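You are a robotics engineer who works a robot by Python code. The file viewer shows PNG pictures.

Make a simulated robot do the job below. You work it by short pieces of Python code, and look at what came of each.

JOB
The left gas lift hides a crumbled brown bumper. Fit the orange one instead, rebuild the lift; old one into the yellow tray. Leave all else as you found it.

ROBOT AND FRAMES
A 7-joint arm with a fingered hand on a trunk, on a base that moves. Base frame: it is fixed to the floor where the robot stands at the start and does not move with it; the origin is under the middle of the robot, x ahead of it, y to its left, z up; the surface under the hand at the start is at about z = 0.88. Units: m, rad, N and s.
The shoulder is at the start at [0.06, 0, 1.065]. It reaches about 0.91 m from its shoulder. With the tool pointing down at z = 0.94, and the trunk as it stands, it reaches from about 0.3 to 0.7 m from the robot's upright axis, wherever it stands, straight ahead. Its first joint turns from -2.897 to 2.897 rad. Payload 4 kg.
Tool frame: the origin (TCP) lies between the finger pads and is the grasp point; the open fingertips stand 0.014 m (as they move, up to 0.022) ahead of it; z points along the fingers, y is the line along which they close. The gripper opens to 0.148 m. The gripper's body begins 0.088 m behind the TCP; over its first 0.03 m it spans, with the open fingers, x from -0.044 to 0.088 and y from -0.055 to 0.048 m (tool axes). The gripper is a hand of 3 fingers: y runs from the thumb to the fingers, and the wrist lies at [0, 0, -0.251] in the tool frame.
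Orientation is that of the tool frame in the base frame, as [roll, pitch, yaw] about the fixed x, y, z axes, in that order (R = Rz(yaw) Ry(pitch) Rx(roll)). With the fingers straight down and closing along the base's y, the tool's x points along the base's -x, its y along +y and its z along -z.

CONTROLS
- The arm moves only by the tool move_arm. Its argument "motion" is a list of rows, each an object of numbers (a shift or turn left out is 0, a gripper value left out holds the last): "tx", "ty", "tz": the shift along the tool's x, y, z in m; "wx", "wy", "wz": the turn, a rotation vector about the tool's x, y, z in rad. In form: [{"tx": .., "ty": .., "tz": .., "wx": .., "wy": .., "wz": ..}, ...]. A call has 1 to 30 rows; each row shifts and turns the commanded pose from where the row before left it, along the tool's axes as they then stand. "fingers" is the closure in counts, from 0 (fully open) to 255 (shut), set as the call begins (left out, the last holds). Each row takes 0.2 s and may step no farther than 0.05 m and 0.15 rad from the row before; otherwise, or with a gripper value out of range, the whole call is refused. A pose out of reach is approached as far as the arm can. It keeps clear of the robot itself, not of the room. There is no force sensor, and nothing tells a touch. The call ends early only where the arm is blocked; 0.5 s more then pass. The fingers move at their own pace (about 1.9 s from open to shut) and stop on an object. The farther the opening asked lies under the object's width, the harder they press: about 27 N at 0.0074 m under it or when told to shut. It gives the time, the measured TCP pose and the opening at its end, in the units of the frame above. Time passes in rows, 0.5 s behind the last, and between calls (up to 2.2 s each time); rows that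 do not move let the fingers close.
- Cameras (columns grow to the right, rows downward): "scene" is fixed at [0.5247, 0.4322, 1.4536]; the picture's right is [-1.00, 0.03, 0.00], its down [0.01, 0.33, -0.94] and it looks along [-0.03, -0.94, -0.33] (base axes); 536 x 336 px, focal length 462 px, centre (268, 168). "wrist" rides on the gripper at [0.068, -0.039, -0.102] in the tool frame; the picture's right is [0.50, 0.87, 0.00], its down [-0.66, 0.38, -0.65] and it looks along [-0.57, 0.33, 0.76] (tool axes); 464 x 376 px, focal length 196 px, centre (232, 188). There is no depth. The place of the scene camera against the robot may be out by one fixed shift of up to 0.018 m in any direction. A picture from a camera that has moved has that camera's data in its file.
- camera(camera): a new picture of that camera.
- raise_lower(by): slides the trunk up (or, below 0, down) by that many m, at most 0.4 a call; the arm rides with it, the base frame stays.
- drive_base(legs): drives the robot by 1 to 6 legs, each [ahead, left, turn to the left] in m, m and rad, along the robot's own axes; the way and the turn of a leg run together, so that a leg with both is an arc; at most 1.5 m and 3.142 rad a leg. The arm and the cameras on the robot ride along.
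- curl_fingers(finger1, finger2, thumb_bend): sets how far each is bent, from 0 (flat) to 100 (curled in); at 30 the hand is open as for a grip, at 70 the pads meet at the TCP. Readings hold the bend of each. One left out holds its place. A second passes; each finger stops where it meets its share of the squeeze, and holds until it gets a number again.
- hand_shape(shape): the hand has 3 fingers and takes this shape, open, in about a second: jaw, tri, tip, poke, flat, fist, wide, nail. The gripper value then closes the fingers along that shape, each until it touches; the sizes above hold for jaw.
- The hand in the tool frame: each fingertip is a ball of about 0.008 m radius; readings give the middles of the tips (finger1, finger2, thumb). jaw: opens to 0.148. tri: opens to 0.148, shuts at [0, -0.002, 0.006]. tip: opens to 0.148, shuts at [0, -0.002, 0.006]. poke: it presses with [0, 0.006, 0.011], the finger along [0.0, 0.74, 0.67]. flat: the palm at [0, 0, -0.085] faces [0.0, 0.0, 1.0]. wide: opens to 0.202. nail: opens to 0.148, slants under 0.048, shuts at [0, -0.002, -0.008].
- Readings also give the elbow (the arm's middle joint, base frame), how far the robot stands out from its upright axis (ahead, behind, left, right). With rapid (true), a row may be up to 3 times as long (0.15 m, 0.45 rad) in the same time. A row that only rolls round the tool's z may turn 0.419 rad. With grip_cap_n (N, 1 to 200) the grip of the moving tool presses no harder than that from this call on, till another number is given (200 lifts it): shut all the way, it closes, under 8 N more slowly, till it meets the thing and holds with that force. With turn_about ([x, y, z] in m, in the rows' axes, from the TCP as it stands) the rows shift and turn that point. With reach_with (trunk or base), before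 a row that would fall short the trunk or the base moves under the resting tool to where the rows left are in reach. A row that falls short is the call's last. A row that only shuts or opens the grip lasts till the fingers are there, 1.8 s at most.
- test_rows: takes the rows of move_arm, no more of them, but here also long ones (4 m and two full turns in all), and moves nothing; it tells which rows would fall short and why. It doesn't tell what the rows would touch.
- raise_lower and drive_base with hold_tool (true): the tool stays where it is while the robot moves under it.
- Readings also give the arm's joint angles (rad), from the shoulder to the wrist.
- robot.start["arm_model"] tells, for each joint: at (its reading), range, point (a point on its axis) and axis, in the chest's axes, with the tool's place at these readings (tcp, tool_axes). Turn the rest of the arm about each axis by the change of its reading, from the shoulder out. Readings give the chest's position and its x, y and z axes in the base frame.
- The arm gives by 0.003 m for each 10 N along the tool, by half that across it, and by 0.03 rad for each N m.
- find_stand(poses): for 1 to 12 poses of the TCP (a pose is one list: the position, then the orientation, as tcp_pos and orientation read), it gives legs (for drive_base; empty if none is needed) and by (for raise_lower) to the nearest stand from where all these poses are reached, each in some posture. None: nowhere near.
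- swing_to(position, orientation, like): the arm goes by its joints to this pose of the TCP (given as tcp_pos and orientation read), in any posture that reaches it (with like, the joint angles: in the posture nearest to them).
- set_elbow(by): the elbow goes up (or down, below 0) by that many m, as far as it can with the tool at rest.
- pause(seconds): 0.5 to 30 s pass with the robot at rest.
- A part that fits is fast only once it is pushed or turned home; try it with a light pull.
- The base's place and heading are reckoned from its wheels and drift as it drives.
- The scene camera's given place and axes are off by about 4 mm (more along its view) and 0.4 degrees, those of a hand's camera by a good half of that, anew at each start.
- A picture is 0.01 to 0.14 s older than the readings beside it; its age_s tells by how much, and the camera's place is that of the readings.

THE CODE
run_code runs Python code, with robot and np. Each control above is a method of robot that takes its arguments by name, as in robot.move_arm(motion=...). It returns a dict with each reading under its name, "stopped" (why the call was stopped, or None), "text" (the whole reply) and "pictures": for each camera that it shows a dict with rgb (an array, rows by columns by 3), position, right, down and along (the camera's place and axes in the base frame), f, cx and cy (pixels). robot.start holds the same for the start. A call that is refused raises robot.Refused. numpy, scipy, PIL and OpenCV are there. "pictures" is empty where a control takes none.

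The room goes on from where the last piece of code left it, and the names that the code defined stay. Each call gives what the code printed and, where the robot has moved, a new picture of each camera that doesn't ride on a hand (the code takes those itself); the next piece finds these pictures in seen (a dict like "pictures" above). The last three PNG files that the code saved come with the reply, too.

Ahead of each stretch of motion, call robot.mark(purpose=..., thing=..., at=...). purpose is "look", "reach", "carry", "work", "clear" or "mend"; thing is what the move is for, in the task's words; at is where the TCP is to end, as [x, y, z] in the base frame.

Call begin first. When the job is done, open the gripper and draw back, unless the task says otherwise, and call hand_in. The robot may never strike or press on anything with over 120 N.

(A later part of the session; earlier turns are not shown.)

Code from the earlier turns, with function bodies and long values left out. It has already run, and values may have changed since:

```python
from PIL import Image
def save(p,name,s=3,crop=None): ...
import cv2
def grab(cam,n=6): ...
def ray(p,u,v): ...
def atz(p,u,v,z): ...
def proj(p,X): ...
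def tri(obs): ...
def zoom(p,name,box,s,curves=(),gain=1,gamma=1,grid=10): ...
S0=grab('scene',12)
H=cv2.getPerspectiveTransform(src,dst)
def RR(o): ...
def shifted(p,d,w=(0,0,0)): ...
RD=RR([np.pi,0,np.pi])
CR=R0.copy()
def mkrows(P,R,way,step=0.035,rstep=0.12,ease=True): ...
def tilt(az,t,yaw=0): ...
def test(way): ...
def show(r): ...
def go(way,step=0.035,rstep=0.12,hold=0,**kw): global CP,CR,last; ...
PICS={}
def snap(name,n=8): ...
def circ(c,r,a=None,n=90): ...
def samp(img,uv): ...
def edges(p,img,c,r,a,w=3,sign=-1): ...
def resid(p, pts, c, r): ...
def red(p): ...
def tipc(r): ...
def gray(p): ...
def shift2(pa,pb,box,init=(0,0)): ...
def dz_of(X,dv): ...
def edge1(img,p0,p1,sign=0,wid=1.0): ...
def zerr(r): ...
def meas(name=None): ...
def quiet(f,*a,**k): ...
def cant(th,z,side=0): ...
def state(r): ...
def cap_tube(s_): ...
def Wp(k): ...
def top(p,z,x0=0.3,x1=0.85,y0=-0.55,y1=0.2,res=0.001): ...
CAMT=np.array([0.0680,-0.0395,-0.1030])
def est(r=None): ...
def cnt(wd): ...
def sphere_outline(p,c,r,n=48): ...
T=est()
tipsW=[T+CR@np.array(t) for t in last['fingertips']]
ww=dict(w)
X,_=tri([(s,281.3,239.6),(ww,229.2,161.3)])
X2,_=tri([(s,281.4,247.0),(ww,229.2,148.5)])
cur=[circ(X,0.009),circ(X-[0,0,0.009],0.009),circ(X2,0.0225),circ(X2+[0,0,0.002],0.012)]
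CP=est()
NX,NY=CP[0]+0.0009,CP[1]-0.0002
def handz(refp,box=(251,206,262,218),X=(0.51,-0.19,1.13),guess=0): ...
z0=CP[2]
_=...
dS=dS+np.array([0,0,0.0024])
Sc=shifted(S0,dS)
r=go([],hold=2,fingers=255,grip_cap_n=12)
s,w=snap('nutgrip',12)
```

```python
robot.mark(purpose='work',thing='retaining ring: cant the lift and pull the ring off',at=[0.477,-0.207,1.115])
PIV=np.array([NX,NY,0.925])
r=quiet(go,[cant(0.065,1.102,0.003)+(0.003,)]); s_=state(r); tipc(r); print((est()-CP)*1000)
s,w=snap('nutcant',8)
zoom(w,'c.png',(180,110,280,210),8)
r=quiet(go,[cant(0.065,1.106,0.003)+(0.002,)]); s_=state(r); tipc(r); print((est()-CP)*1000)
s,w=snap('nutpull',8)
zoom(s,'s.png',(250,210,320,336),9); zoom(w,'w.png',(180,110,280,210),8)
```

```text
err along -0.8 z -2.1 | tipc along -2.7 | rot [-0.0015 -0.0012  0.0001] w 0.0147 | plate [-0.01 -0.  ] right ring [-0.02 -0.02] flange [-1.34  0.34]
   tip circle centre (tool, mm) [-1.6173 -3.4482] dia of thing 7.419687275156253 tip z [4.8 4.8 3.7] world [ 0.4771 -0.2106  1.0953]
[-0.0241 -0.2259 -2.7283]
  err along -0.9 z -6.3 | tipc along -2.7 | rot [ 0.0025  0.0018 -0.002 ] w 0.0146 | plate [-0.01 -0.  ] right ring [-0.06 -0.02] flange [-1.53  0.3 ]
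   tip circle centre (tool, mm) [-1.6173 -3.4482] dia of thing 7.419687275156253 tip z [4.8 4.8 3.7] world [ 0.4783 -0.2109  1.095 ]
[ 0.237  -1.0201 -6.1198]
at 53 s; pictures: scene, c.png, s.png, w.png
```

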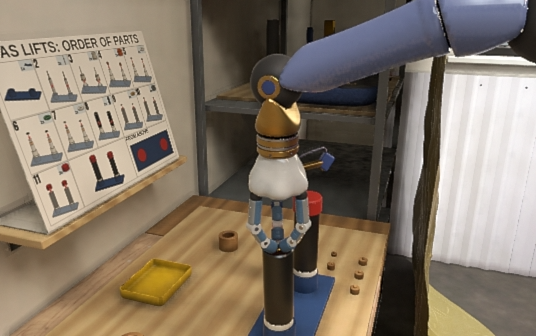

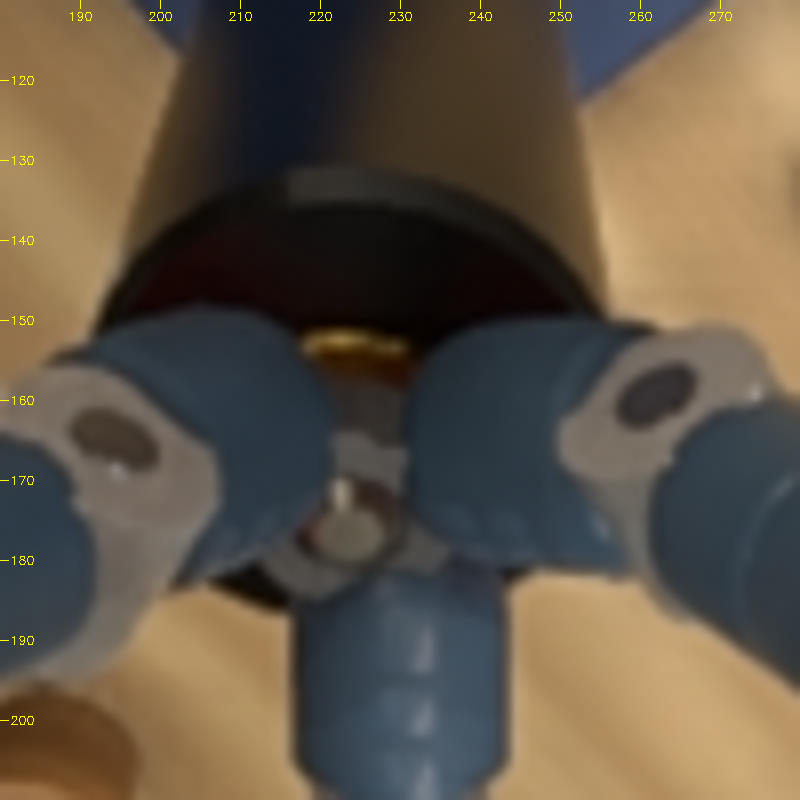

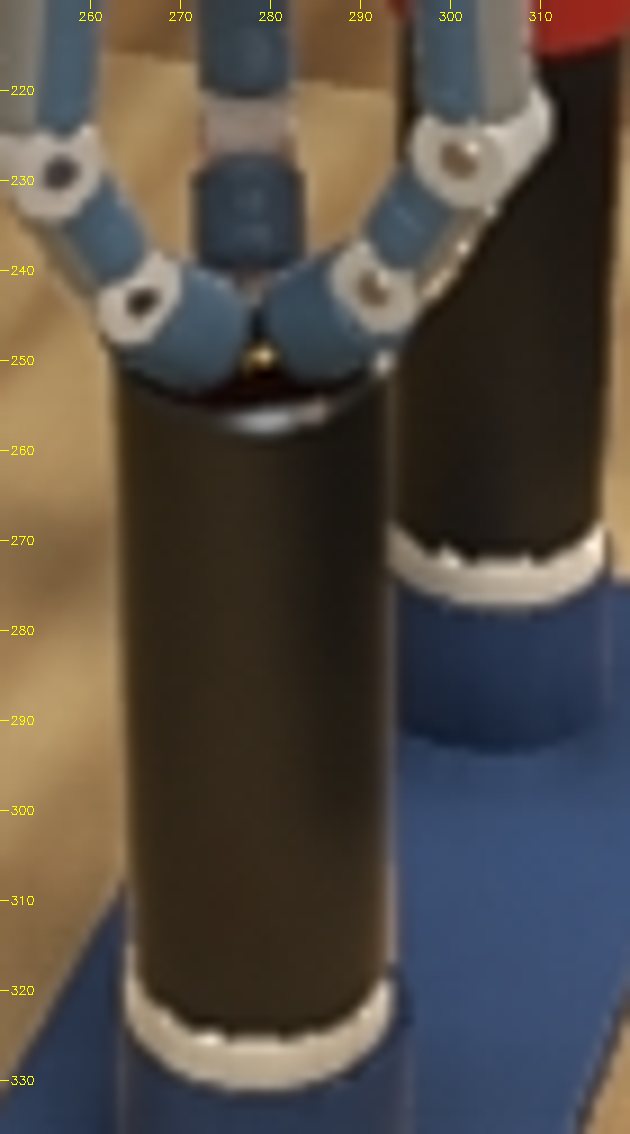

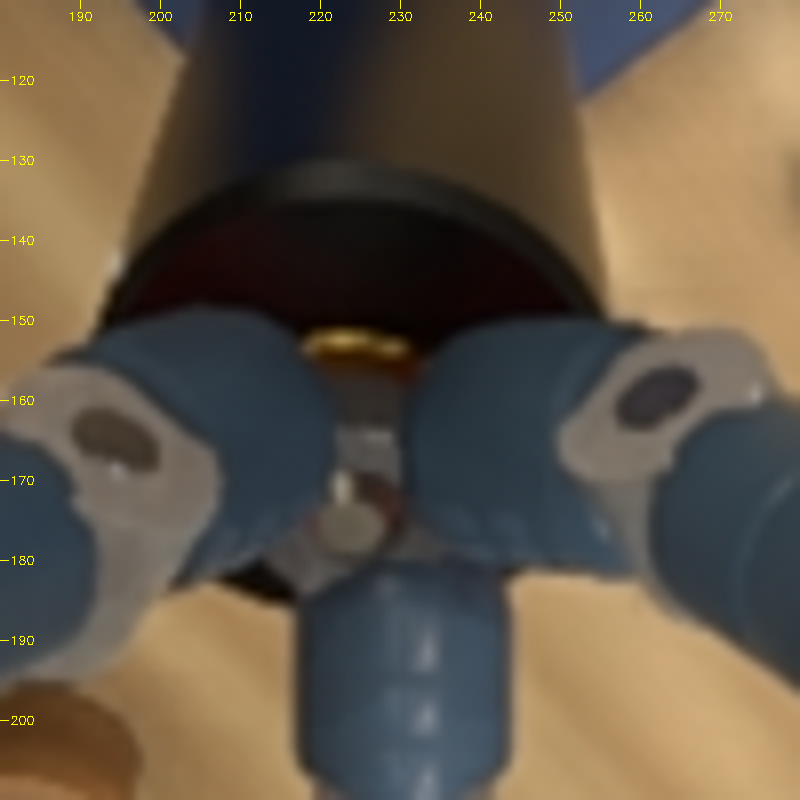

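```python
r=quiet(go,[cant(0.065,1.102,0.003)+(0.004,)],hold=3,fingers=255,grip_cap_n=4); s_=state(r); tipc(r); print((est()-CP)*1000)
s,w=snap('nutease',8)
zoom(w,'c.png',(180,110,280,210),8)
r=quiet(go,[cant(0.065,1.105,0.003)+(0.002,)]); s_=state(r); tipc(r); print((est()-CP)*1000)
s,w=snap('nutpull2',8)
zoom(s,'s.png',(250,210,320,336),9); zoom(w,'w.png',(180,110,280,210),8)
```

```text
err along -0.2 z -3.3 | tipc along -2.9 | rot [ 0.0015 -0.0022 -0.0009] w 0.0141 | plate [-0.01 -0.  ] right ring [-0.08  0.04] flange [-1.39  0.27]
   tip circle centre (tool, mm) [-1.3408 -3.6229] dia of thing 7.21666994687949 tip z [4.8 5.3 4.9] world [ 0.4785 -0.2108  1.0935]
[ 0.4259 -0.9259 -2.9283]
  err along -2.0 z -3.4 | tipc along -3.6 | rot [ 0.0015 -0.0002  0.0001] w 0.0142 | plate [-0.01 -0.  ] right ring [-0.07  0.04] flange [-1.39  0.26]
   tip circle centre (tool, mm) [-1.4918 -4.3291] dia of thing 8.377806944260838 tip z [4.8 5.5 4.5] world [ 0.479  -0.2133  1.0965]
[ 1.2592 -1.9091 -3.4219]
at 54 s; pictures: scene, c.png, s.png, w.png
```

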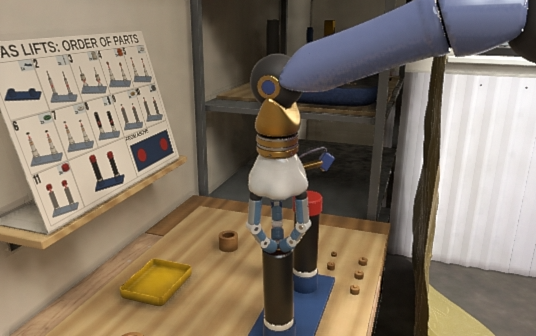

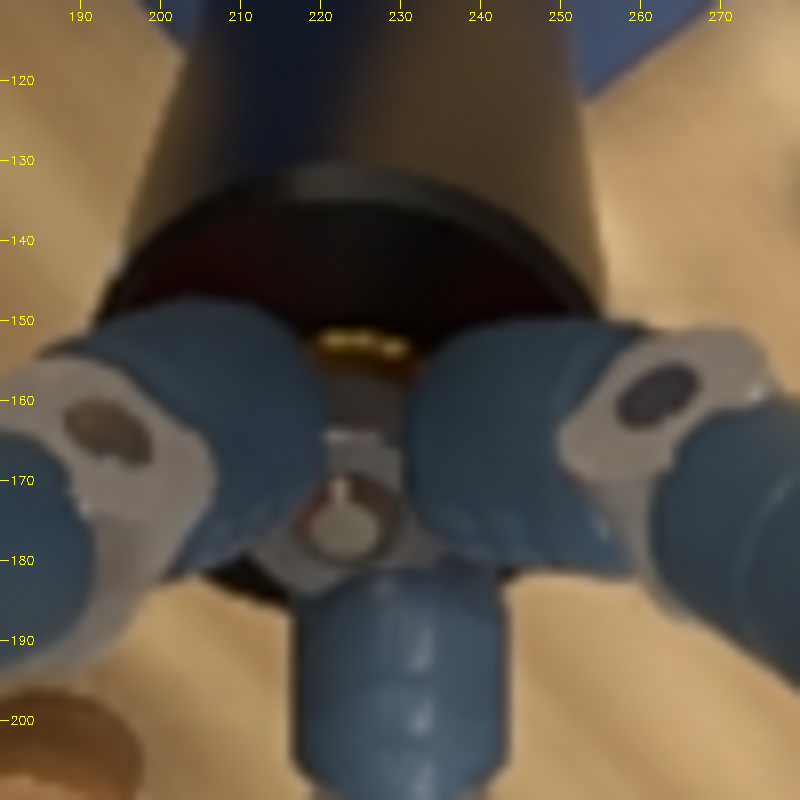

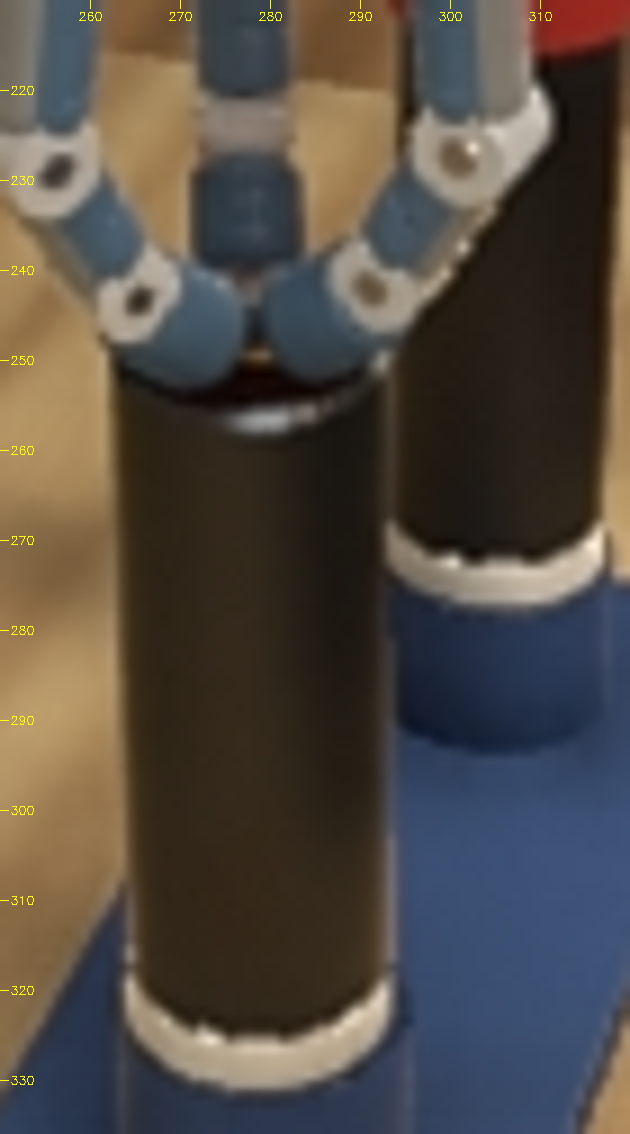

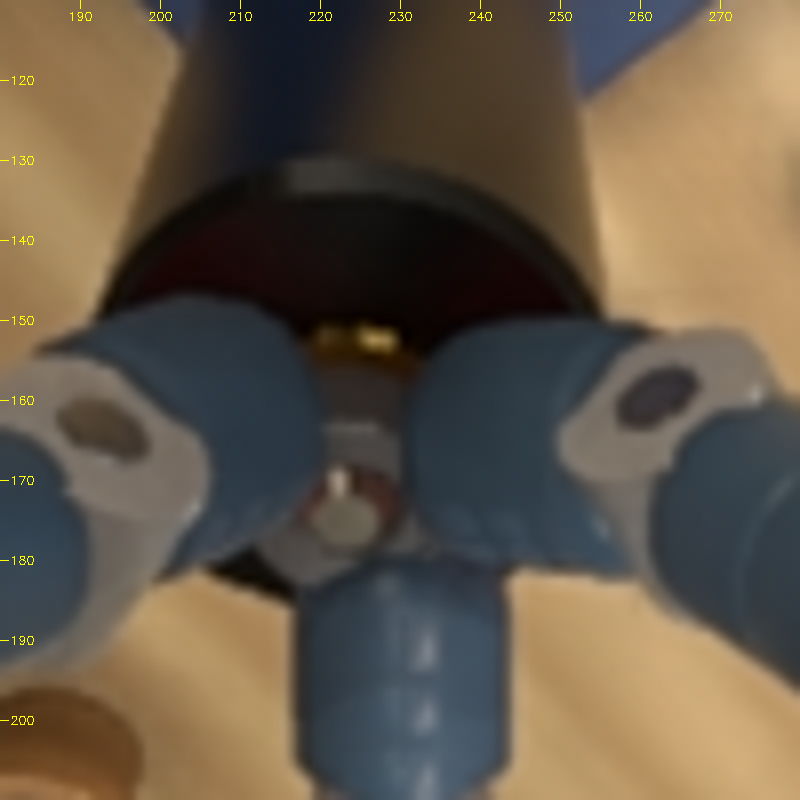

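```python
r=quiet(go,[cant(0.065,1.109,0.003)+(0.0015,)]); s_=state(r); tipc(r); print((est()-CP)*1000)
s,w=snap('nutpull3',8)
print(handz(PICS['nutcant'][0],(265,180,295,194),(0.475,-0.18,1.19),0.002)[:2])
zoom(s,'s.png',(250,210,320,336),9); zoom(w,'w.png',(180,110,280,210),8)
```

```text
err along 0.4 z -2.4 | tipc along -3.7 | rot [-0.0005 -0.0012 -0.0019] w 0.013 | plate [-0.01 -0.  ] right ring [-0.07  0.04] flange [-1.31  0.07]
   tip circle centre (tool, mm) [-1.4625 -4.4462] dia of thing 3.3946810135157026 tip z [4.1 3.5 5.2] world [ 0.4788 -0.2105  1.1022]
[ 1.4703 -0.4532 -1.9635]
(np.float64(7.272900489269707), np.float64(-0.8894784262166276))
at 55 s; pictures: scene, s.png, w.png
```

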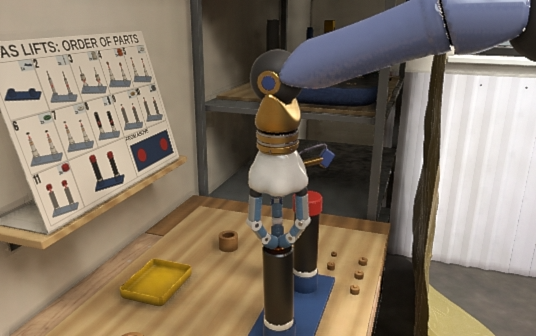

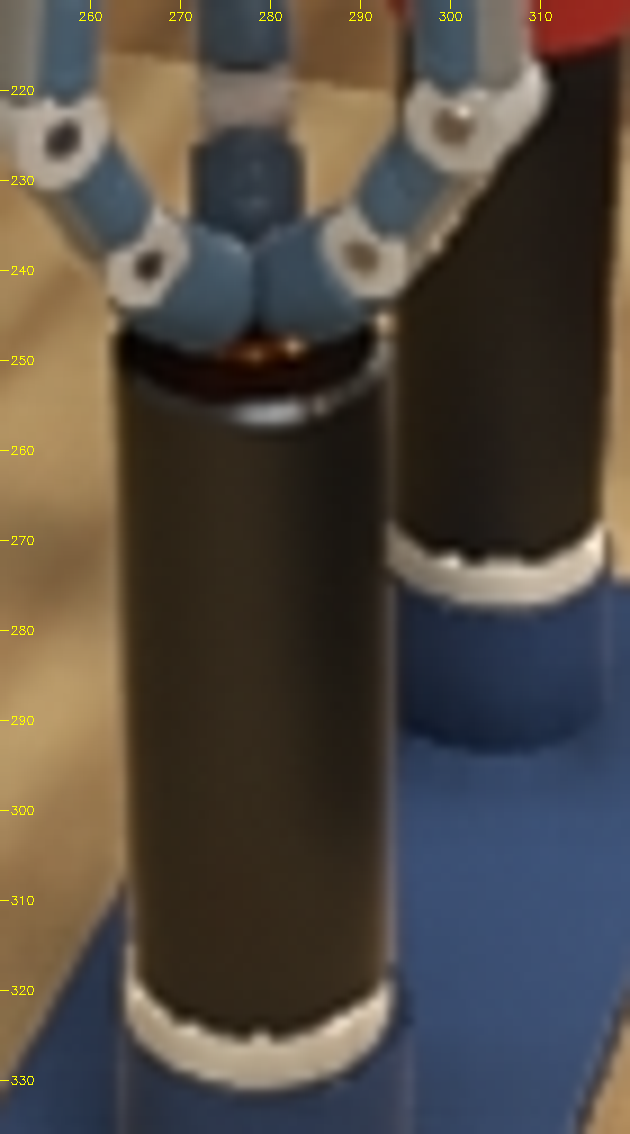

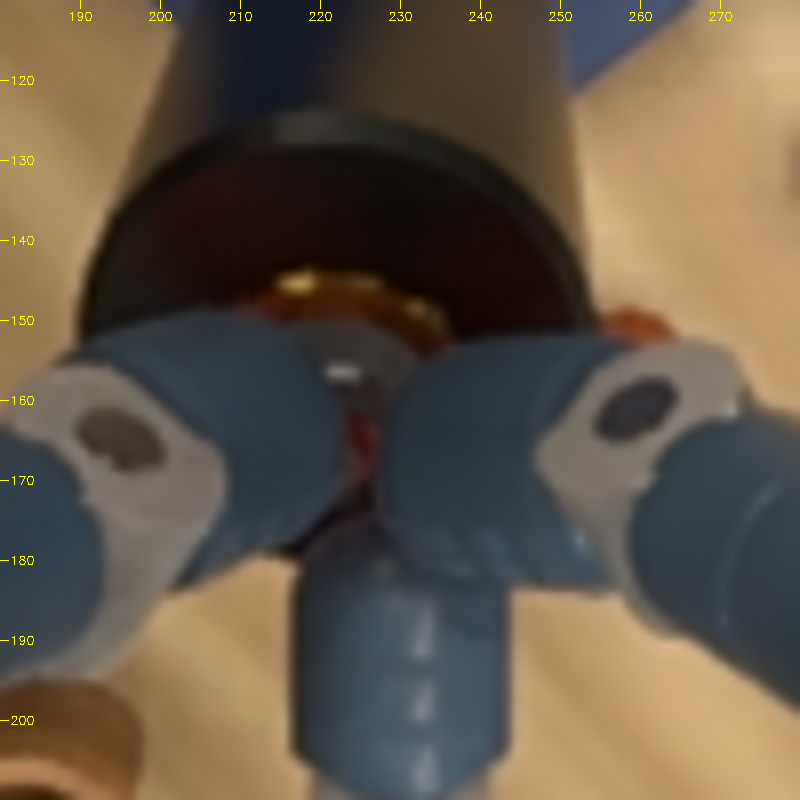

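```python
robot.mark(purpose='reach',thing='black outer tube of the left lift',at=[NX,NY,1.072])
r=go([([NX+0.0005,NY+0.001,1.113],RD,0.004)],hold=1,fingers=cnt(0.066),grip_cap_n=20); tipc(r)
s,w=snap('pretube',10); print(est())
zoom(s,'s.png',(250,200,320,280),12); zoom(w,'w.png',(180,110,280,210),10)
```

```text
t 56.7 stopped None tcp [ 0.4734 -0.2207  1.1098] err [ 1.15 -1.6  -3.2 ] rot err [-0.0006  0.001   0.0006] w 0.0663
   tips [[0.0353, 0.0193, 0.006], [-0.0346, 0.0201, 0.006], [-0.0008, -0.0406, 0.006]] bend [52.0, 52.0, 52.0] q [0.548, 0.356, 0.077, 1.566, -0.03, 1.218, -2.037] elbow [0.1906, -0.0761, 1.4376] trunk [-0.57, 0.02] base [0.0012, 0.0015, -0.001]
   tip circle centre (tool, mm) [ 0.1208 -0.3267] dia of thing 64.56760343456928 tip z [6. 6. 6.] world [ 0.4733 -0.221   1.1038]
[ 0.4734 -0.2202  1.1101]
at 57 s; pictures: scene, s.png, w.png
```

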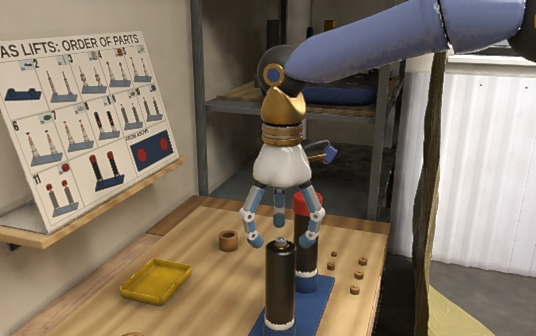

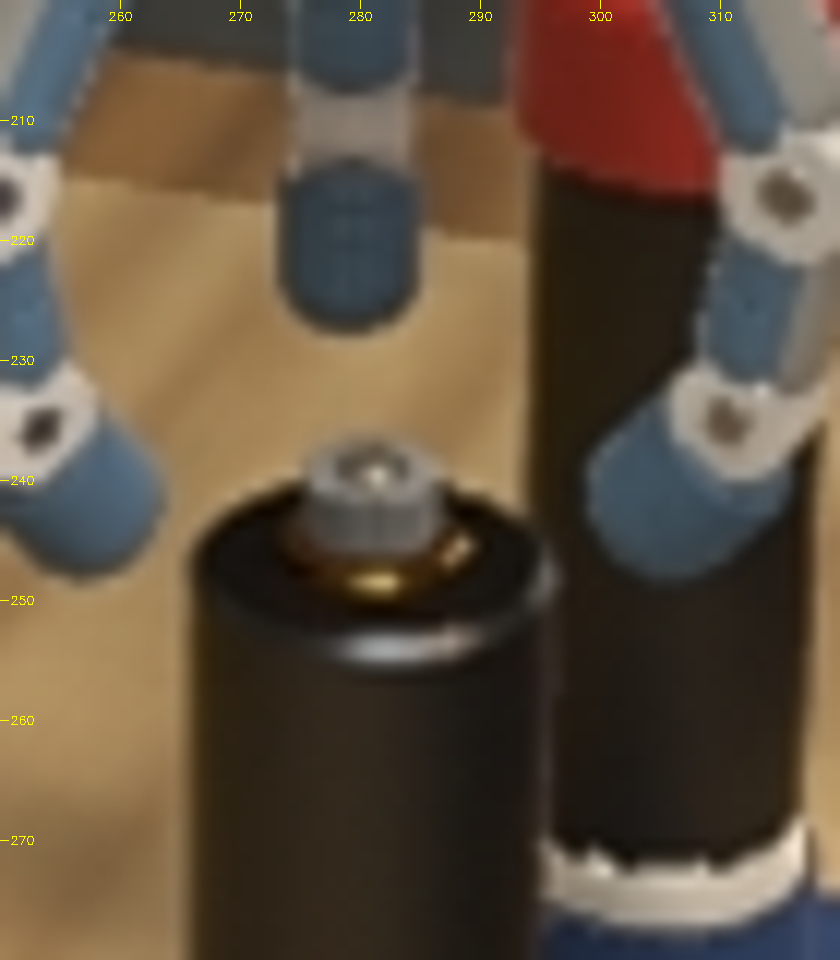

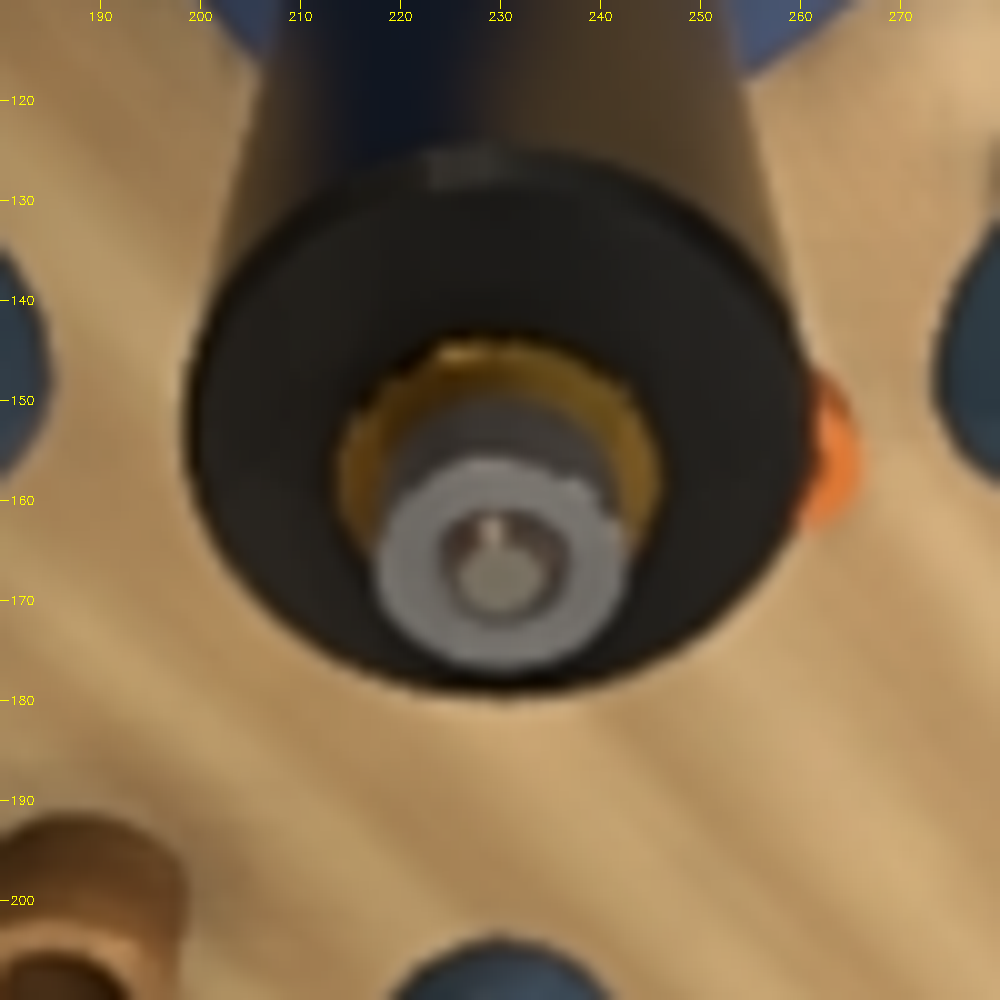

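```python
w=grab('wrist',40); s=shifted(grab('scene',16),dS)
zoom(w,'w.png',(210,140,250,182),24,gain=2.0)
zoom(s,'s.png',(270,232,294,254),36,gain=1.8)
src=np.float32([[-28,46],[142,31],[179,157],[48,233]])
a=cv2.warpPerspective(s['rgb'].astype(np.float32),np.diag([2,2,1.])@np.array([[1,0,-880],[0,1,-400],[0,0,1.]])@H,(1240,760),flags=cv2.INTER_LANCZOS4)
Image.fromarray(np.clip(a,0,255).astype(np.uint8)).save('c.png')
```

```text
at 57 s; pictures: w.png, s.png, c.png
```

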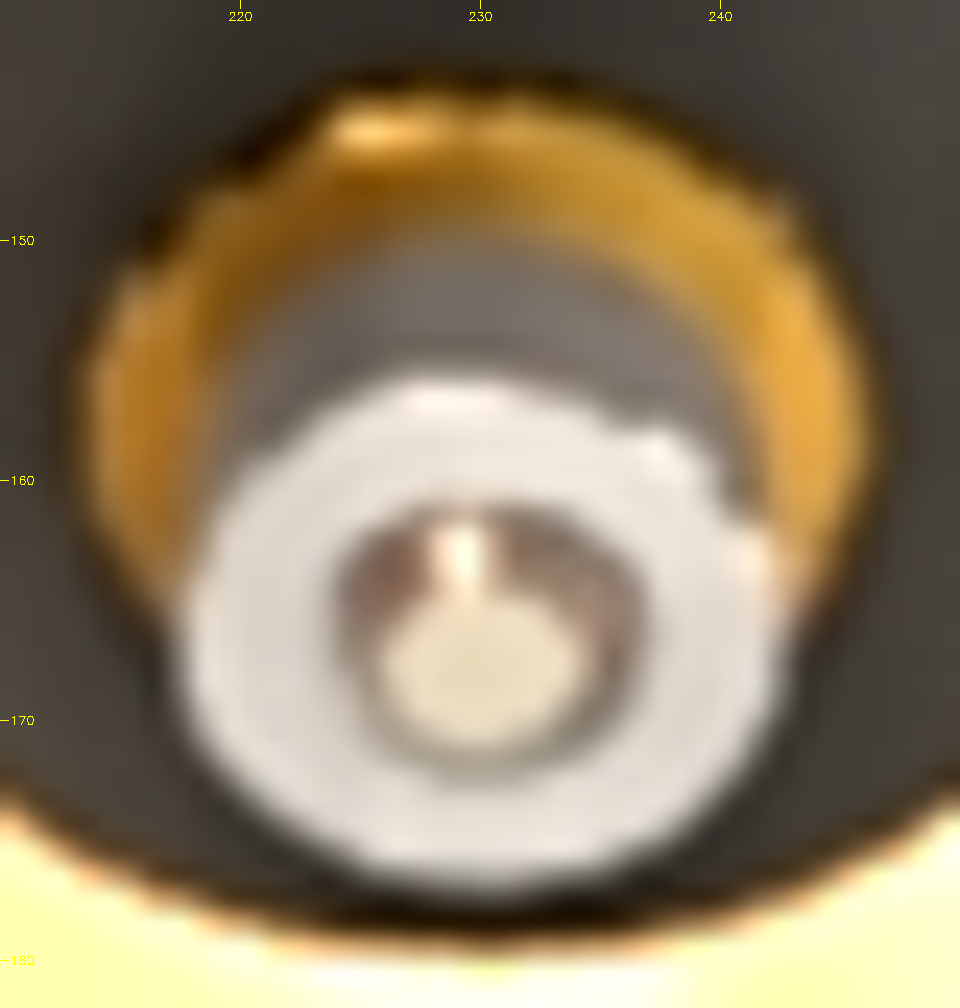

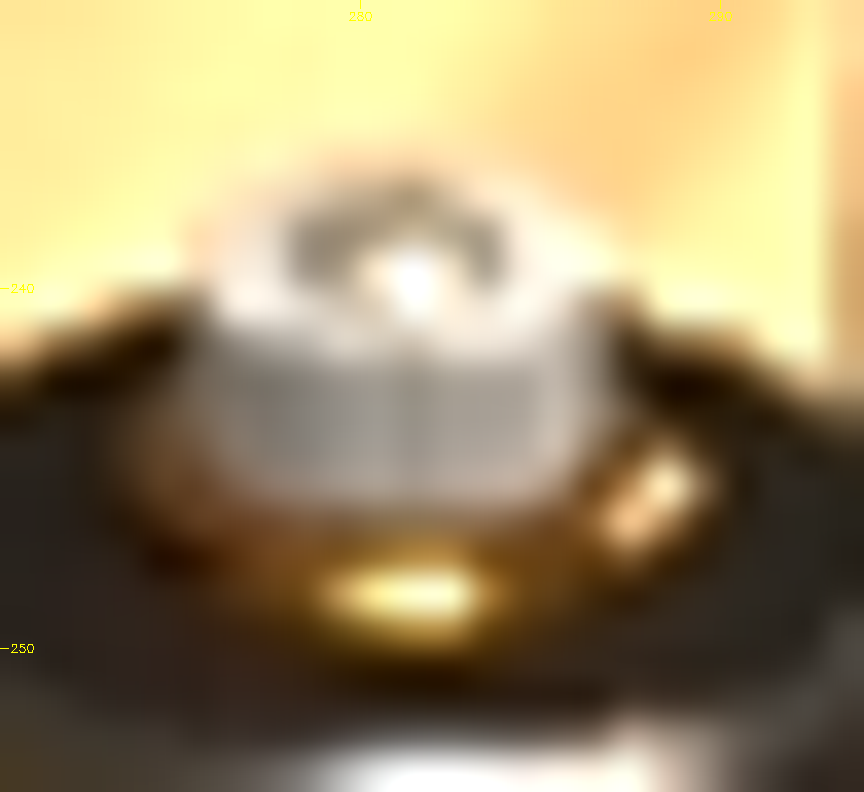

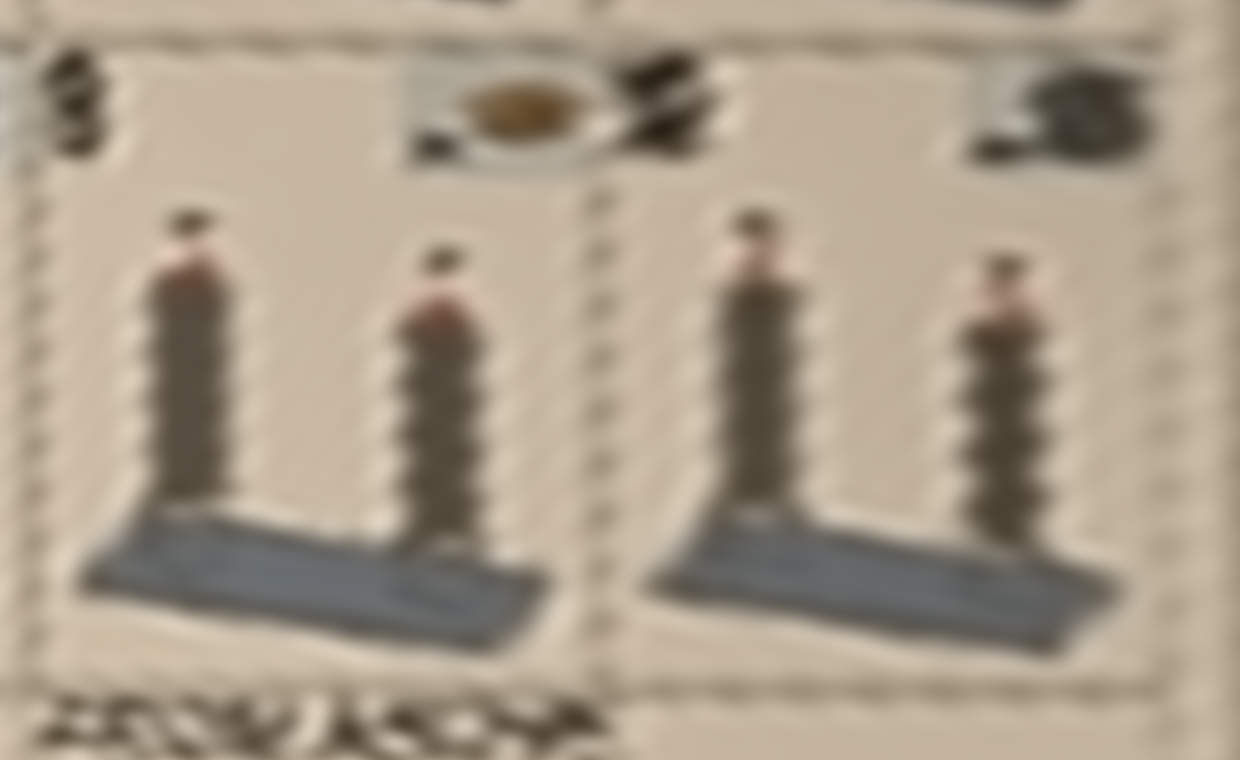

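```python
CP=CP+np.array([0.0020,-0.0011,-0.0027])
LX,LY=0.4733,-0.2203
r=go([([LX,LY,1.076],RD,0.015)])
r=go([],hold=1,fingers=255,grip_cap_n=20); tipc(r); print(est())
s,w=snap('tubegrip',10)
zoom(w,'c.png',(170,110,290,230),7)
robot.mark(purpose='work',thing='retaining ring: push it off the rod with the canted tube',at=[0.477,-0.209,1.085])
PIV=np.array([LX,LY,0.925])
r=quiet(go,[cant(0.065,1.078,0.0)+(0.003,)]); s_=state(r); tipc(r); print((est()-CP)*1000)
s,w=snap('tubecant',8)
zoom(s,'s.png',(250,210,320,336),9); zoom(w,'w.png',(170,110,290,230),7)
```

```text
t 58.5 stopped None tcp [ 0.473  -0.2193  1.074 ] err [-0.3  1.  -2. ] rot err [-0.0006  0.001   0.0006] w 0.0663
   tips [[0.0353, 0.0193, 0.006], [-0.0346, 0.0201, 0.006], [-0.0008, -0.0406, 0.006]] bend [52.0, 52.0, 52.0] q [0.548, 0.386, 0.077, 1.634, -0.033, 1.122, -2.033] elbow [0.2006, -0.0809, 1.4329] trunk [-0.57, 0.02] base [0.0012, 0.0015, -0.001]
t 59.8 stopped None tcp [ 0.473  -0.2194  1.0738] err [-0.3  0.9 -2.2] rot err [-0.0006  0.001   0.0006] w 0.0432
   tips [[0.0269, 0.0153, 0.006], [-0.0251, 0.0136, 0.0052], [-0.0003, -0.0291, 0.0061]] bend [58.0, 59.0, 58.0] q [0.548, 0.386, 0.077, 1.634, -0.033, 1.122, -2.033] elbow [0.2006, -0.0809, 1.4329] trunk [-0.57, 0.02] base [0.0012, 0.0015, -0.001]
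   tip circle centre (tool, mm) [1.3588 0.4153] dia of thing 43.123783476612836 tip z [6.  5.2 6.1] world [ 0.4716 -0.219   1.068 ]
[ 0.4731 -0.2195  1.0748]
  err along -0.9 z -1.4 | tipc along -0.3 | rot [-0.0005 -0.0022 -0.0009] w 0.0436 | plate [0.   0.01] right ring [ 0.02 -0.02] flange [-0.73  0.69]
   tip circle centre (tool, mm) [ 0.9891 -0.0054] dia of thing 42.24633677911415 tip z [5.3 5.1 6.1] world [ 0.4749 -0.212   1.0708]
[-1.0149 -0.992  -1.679 ]
at 61 s; pictures: scene, c.png, s.png, w.png
```

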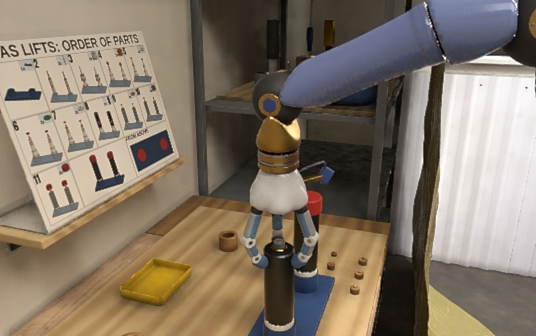

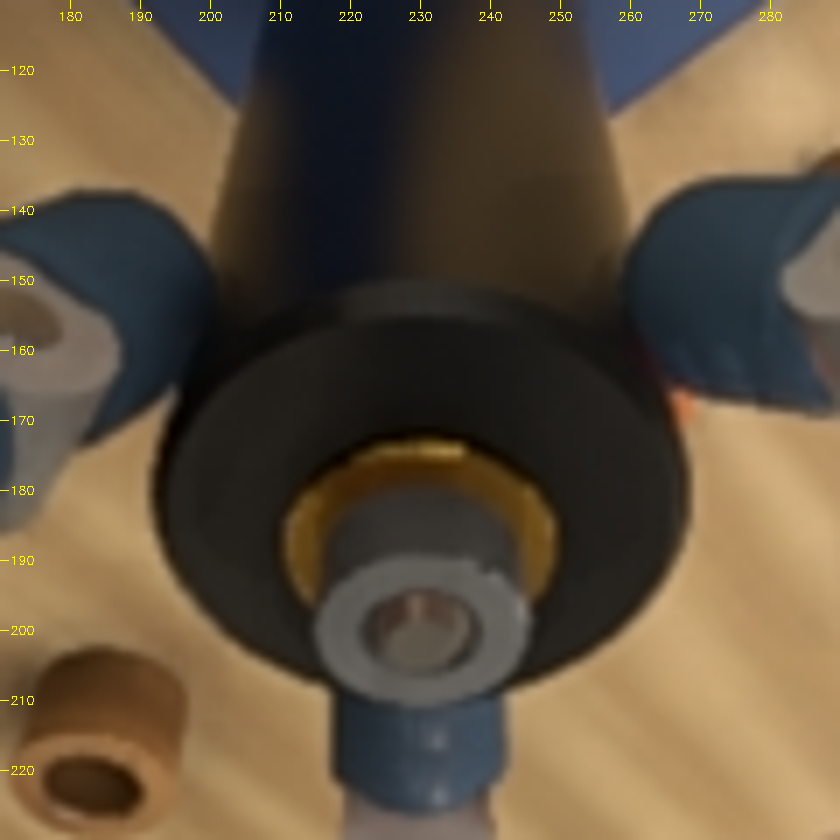

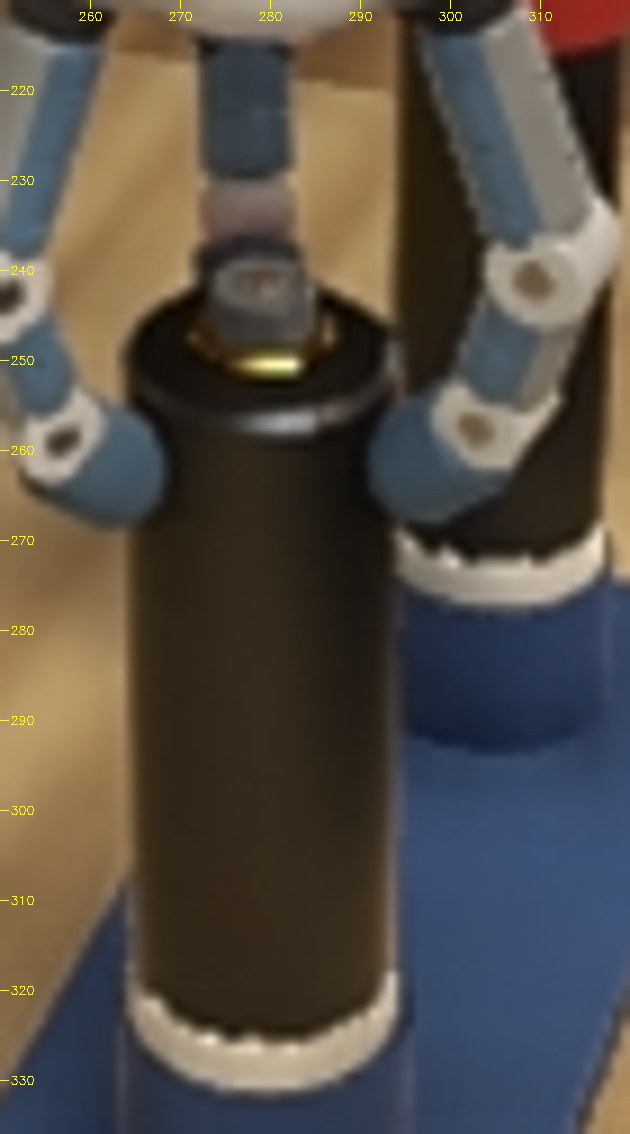

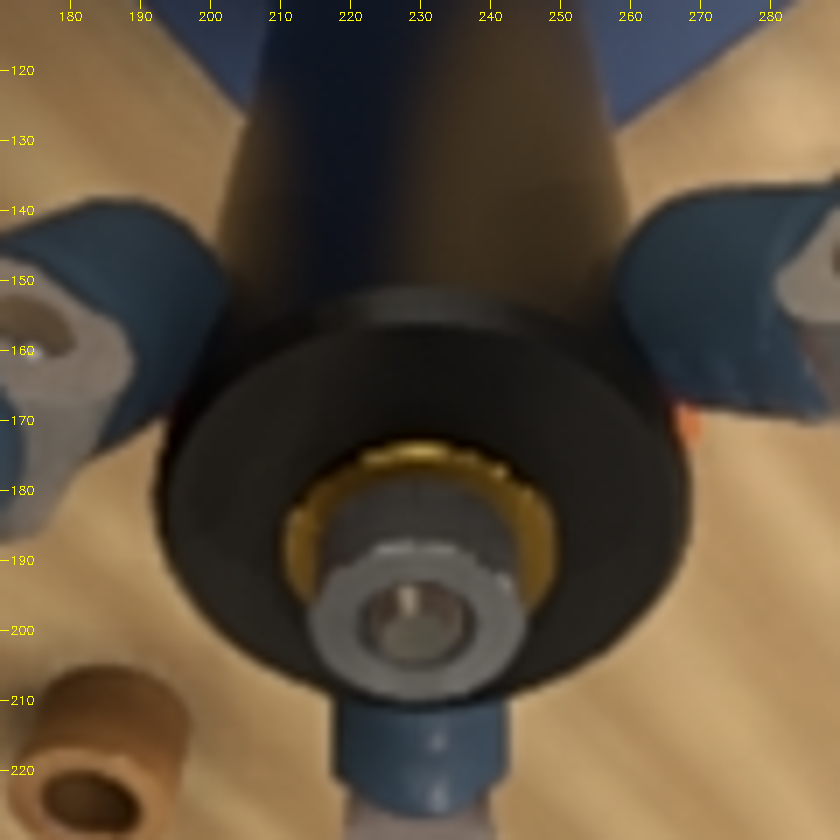

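```python
refT=PICS['tubecant'][0]; ims=[]
def tile(p,box,s,gain=1):
    x0,y0,x1,y1=box
    return np.array(Image.fromarray(np.clip(p['rgb']*gain,0,255).astype(np.uint8)).crop(box).resize(((x1-x0)*s,(y1-y0)*s),Image.BICUBIC))
for z in (1.0805,1.083,1.085):
    r=quiet(go,[cant(0.07,z,0.0007)+(0.002,)]); s_=state(r)
    dz,du,_=handz(refT,(265,195,295,208),(0.475,-0.18,1.165),0.002)
    print(z,'cmd %.1f seen %.2f'%((z-1.078)*1000,dz),(est()-CP)*1000); 
    w=grab('wrist',8); ims.append(tile(w,(205,165,255,220),8,1.5))
    if dz>3.5: break
Image.fromarray(np.hstack(ims)).save('w.png')
s,w=snap('tubepull',8); zoom(s,'s.png',(250,210,320,336),9)
```

```text
err along -0.5 z -1.5 | tipc along -0.4 | rot [ 0.0042 -0.0039 -0.0029] w 0.0433 | plate [-0.01  0.  ] right ring [ 0.01 -0.02] flange [-0.71  0.62]
1.0805 cmd 2.5 seen 1.36 [ 0.2835 -1.5323 -1.8545]
  err along -0.9 z -2.8 | tipc along -0.2 | rot [ 0.0042 -0.0039 -0.0009] w 0.0433 | plate [-0.  0.] right ring [ 0.01 -0.02] flange [-0.95  0.52]
1.083 cmd 5.0 seen 2.44 [-0.1263 -1.6466 -2.7483]
  err along -1.5 z -0.8 | tipc along -0.2 | rot [ 0.0042 -0.0039 -0.0029] w 0.0433 | plate [-0.01  0.  ] right ring [-0.   -0.02] flange [-0.71  0.68]
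1.085 cmd 7.0 seen 7.20 [-1.0242 -1.228  -0.4934]
at 63 s; pictures: scene, w.png, s.png
```

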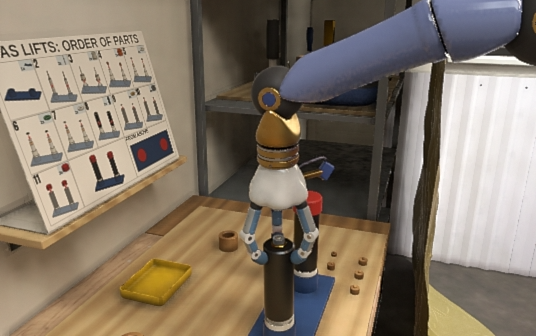

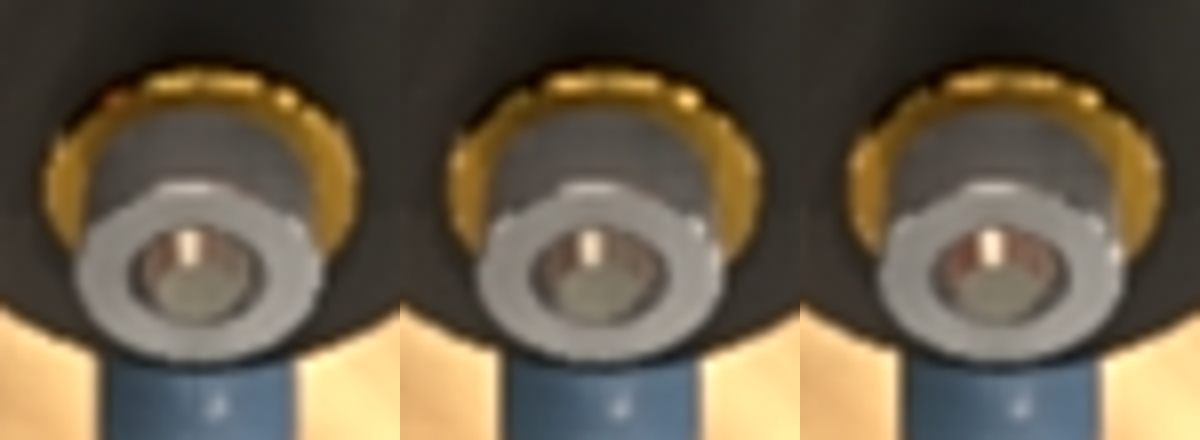

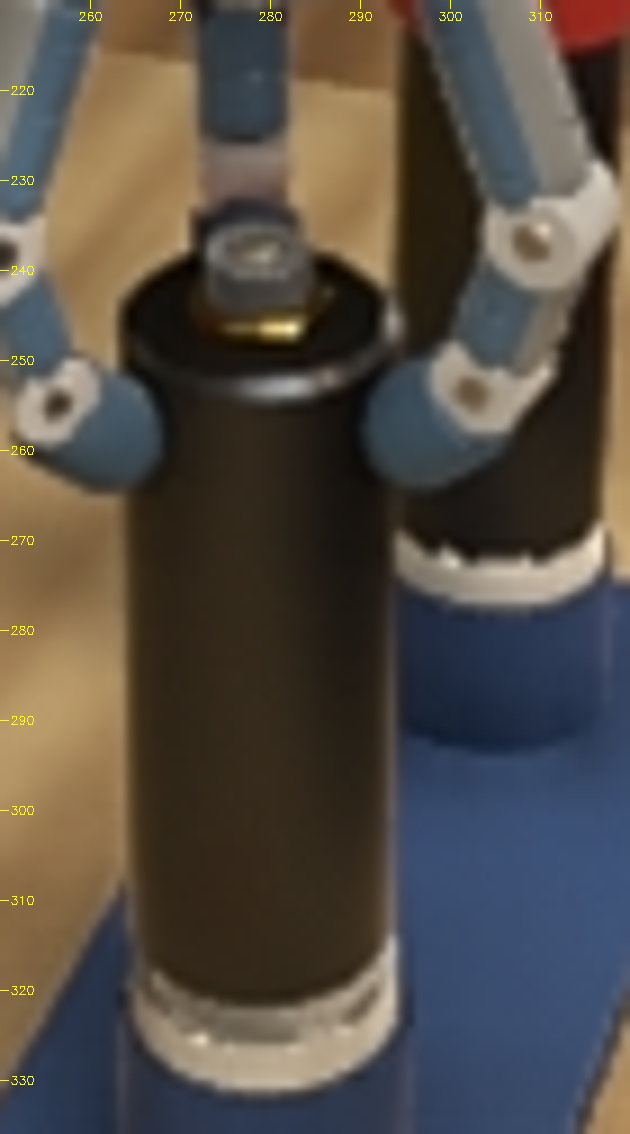

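```python
r=quiet(go,[cant(0.06,1.0775)+(0.004,),cant(0.105,1.079,0.0)+(0.003,)],fingers=255,grip_cap_n=25); s_=state(r); tipc(r); print((est()-CP)*1000)
s,w=snap('tubecant2',8); refT=PICS['tubecant2'][0]; ims=[tile(w,(205,165,255,220),7,1.5)]
zoom(s,'c.png',(250,210,320,336),9)
for z in (1.082,1.0845,1.087):
    r=quiet(go,[cant(0.105,z,0.0)+(0.002,)]); s_=state(r)
    dz,du,_=handz(refT,(263,197,293,211),(0.475,-0.18,1.165),0.002)
    print(z,'cmd %.1f seen %.2f'%((z-1.079)*1000,dz),(est()-CP)*1000); 
    w=grab('wrist',8); ims.append(tile(w,(205,165,255,220),7,1.5))
    if dz>3.8: break
Image.fromarray(np.hstack(ims)).save('w.png')
s,w=snap('tubepull2',8); zoom(s,'s.png',(250,210,320,336),9)
```

```text
err along -3.6 z -1.8 | tipc along 0.1 | rot [-0.0009 -0.0019 -0.0038] w 0.0436 | plate [0.1  0.03] right ring [ 0.05 -0.03] flange [-0.53  0.79]
   tip circle centre (tool, mm) [1.4432 0.6411] dia of thing 39.96739565972384 tip z [5.  4.9 6.4] world [ 0.475  -0.2081  1.071 ]
[-1.4732 -3.2952 -1.5321]
  err along -4.1 z -0.8 | tipc along 0.7 | rot [ 0.0001 -0.0019 -0.0018] w 0.0436 | plate [0.1  0.04] right ring [ 0.04 -0.03] flange [-0.84  0.64]
1.082 cmd 3.0 seen 4.05 [-1.2808 -3.6907 -0.5156]
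at 66 s; pictures: scene, c.png, w.png, s.png
```

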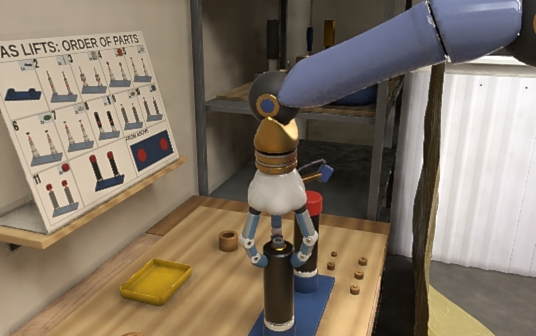

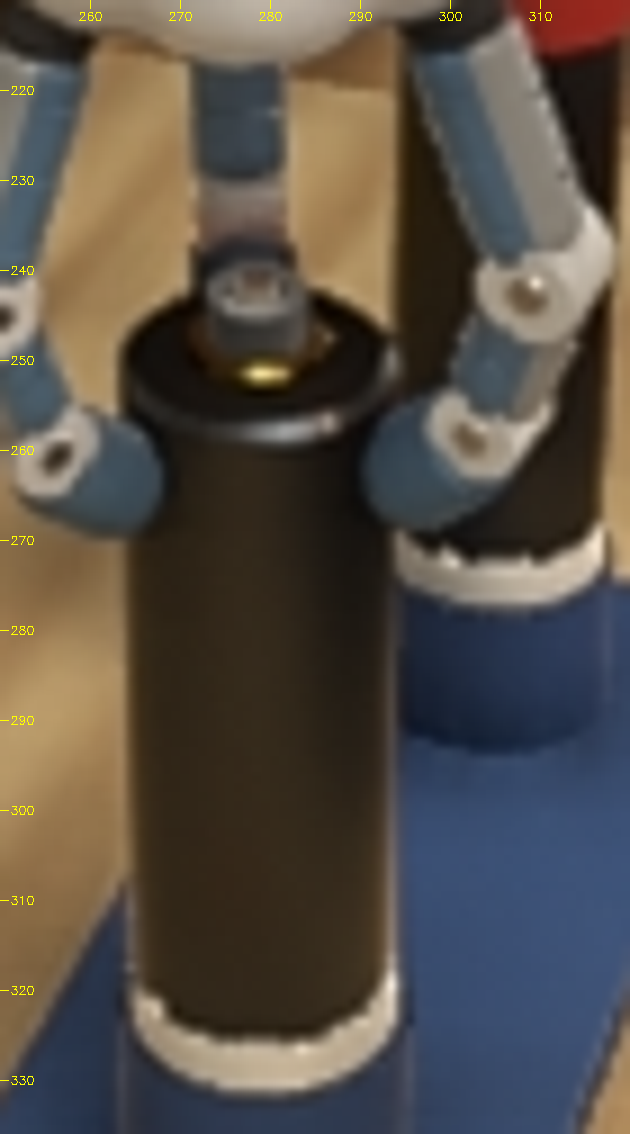

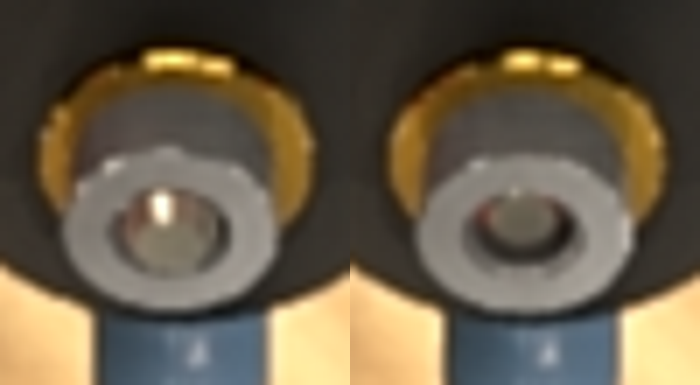

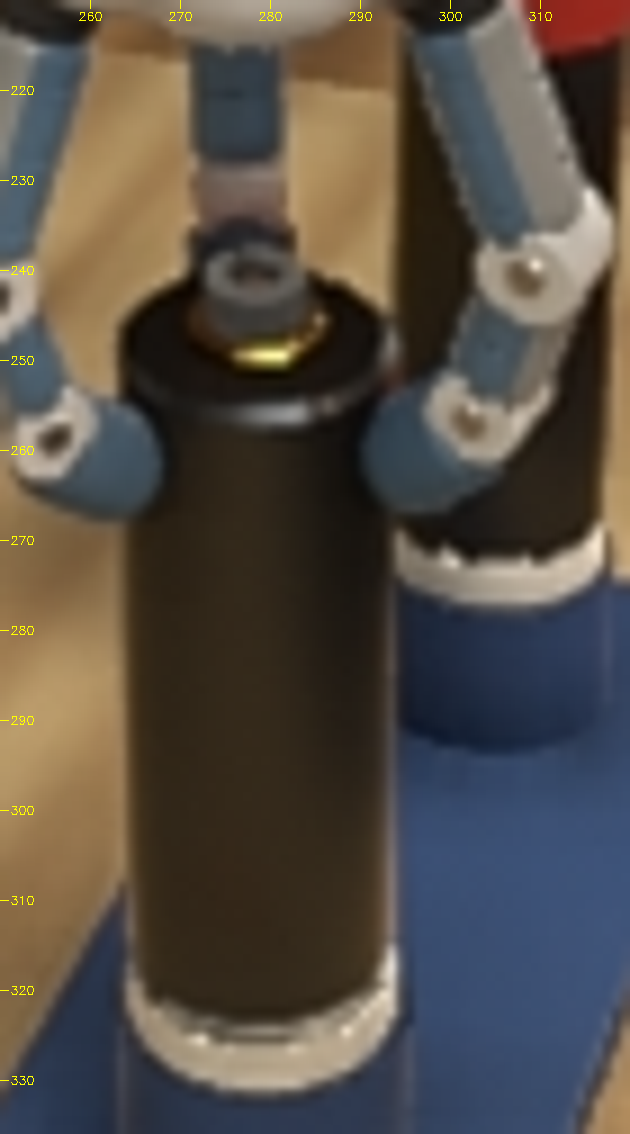

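```python
r=quiet(go,[cant(0.075,1.085)+(0.002,),cant(0.0,1.085)+(0.003,)],fingers=255,grip_cap_n=18); s_=state(r); tipc(r); print((est()-CP)*1000)
s,w=snap('tubeup1',10)
zoom(s,'s.png',(250,210,320,336),9); zoom(w,'w.png',(170,70,290,230),7,gain=1.3)
```

```text
err along -0.0 z 0.5 | tipc along 1.9 | rot [ 0.0016 -0.004  -0.0026] w 0.0439 | plate [-0.04  0.03] right ring [-0.01 -0.01] flange [-0.6  -0.05]
   tip circle centre (tool, mm) [0.0726 2.0539] dia of thing 42.31040846837046 tip z [5.7 6.5 5.9] world [ 0.4732 -0.2182  1.0795]
[ 0.2   0.3  -0.05]
at 68 s; pictures: scene, s.png, w.png
```

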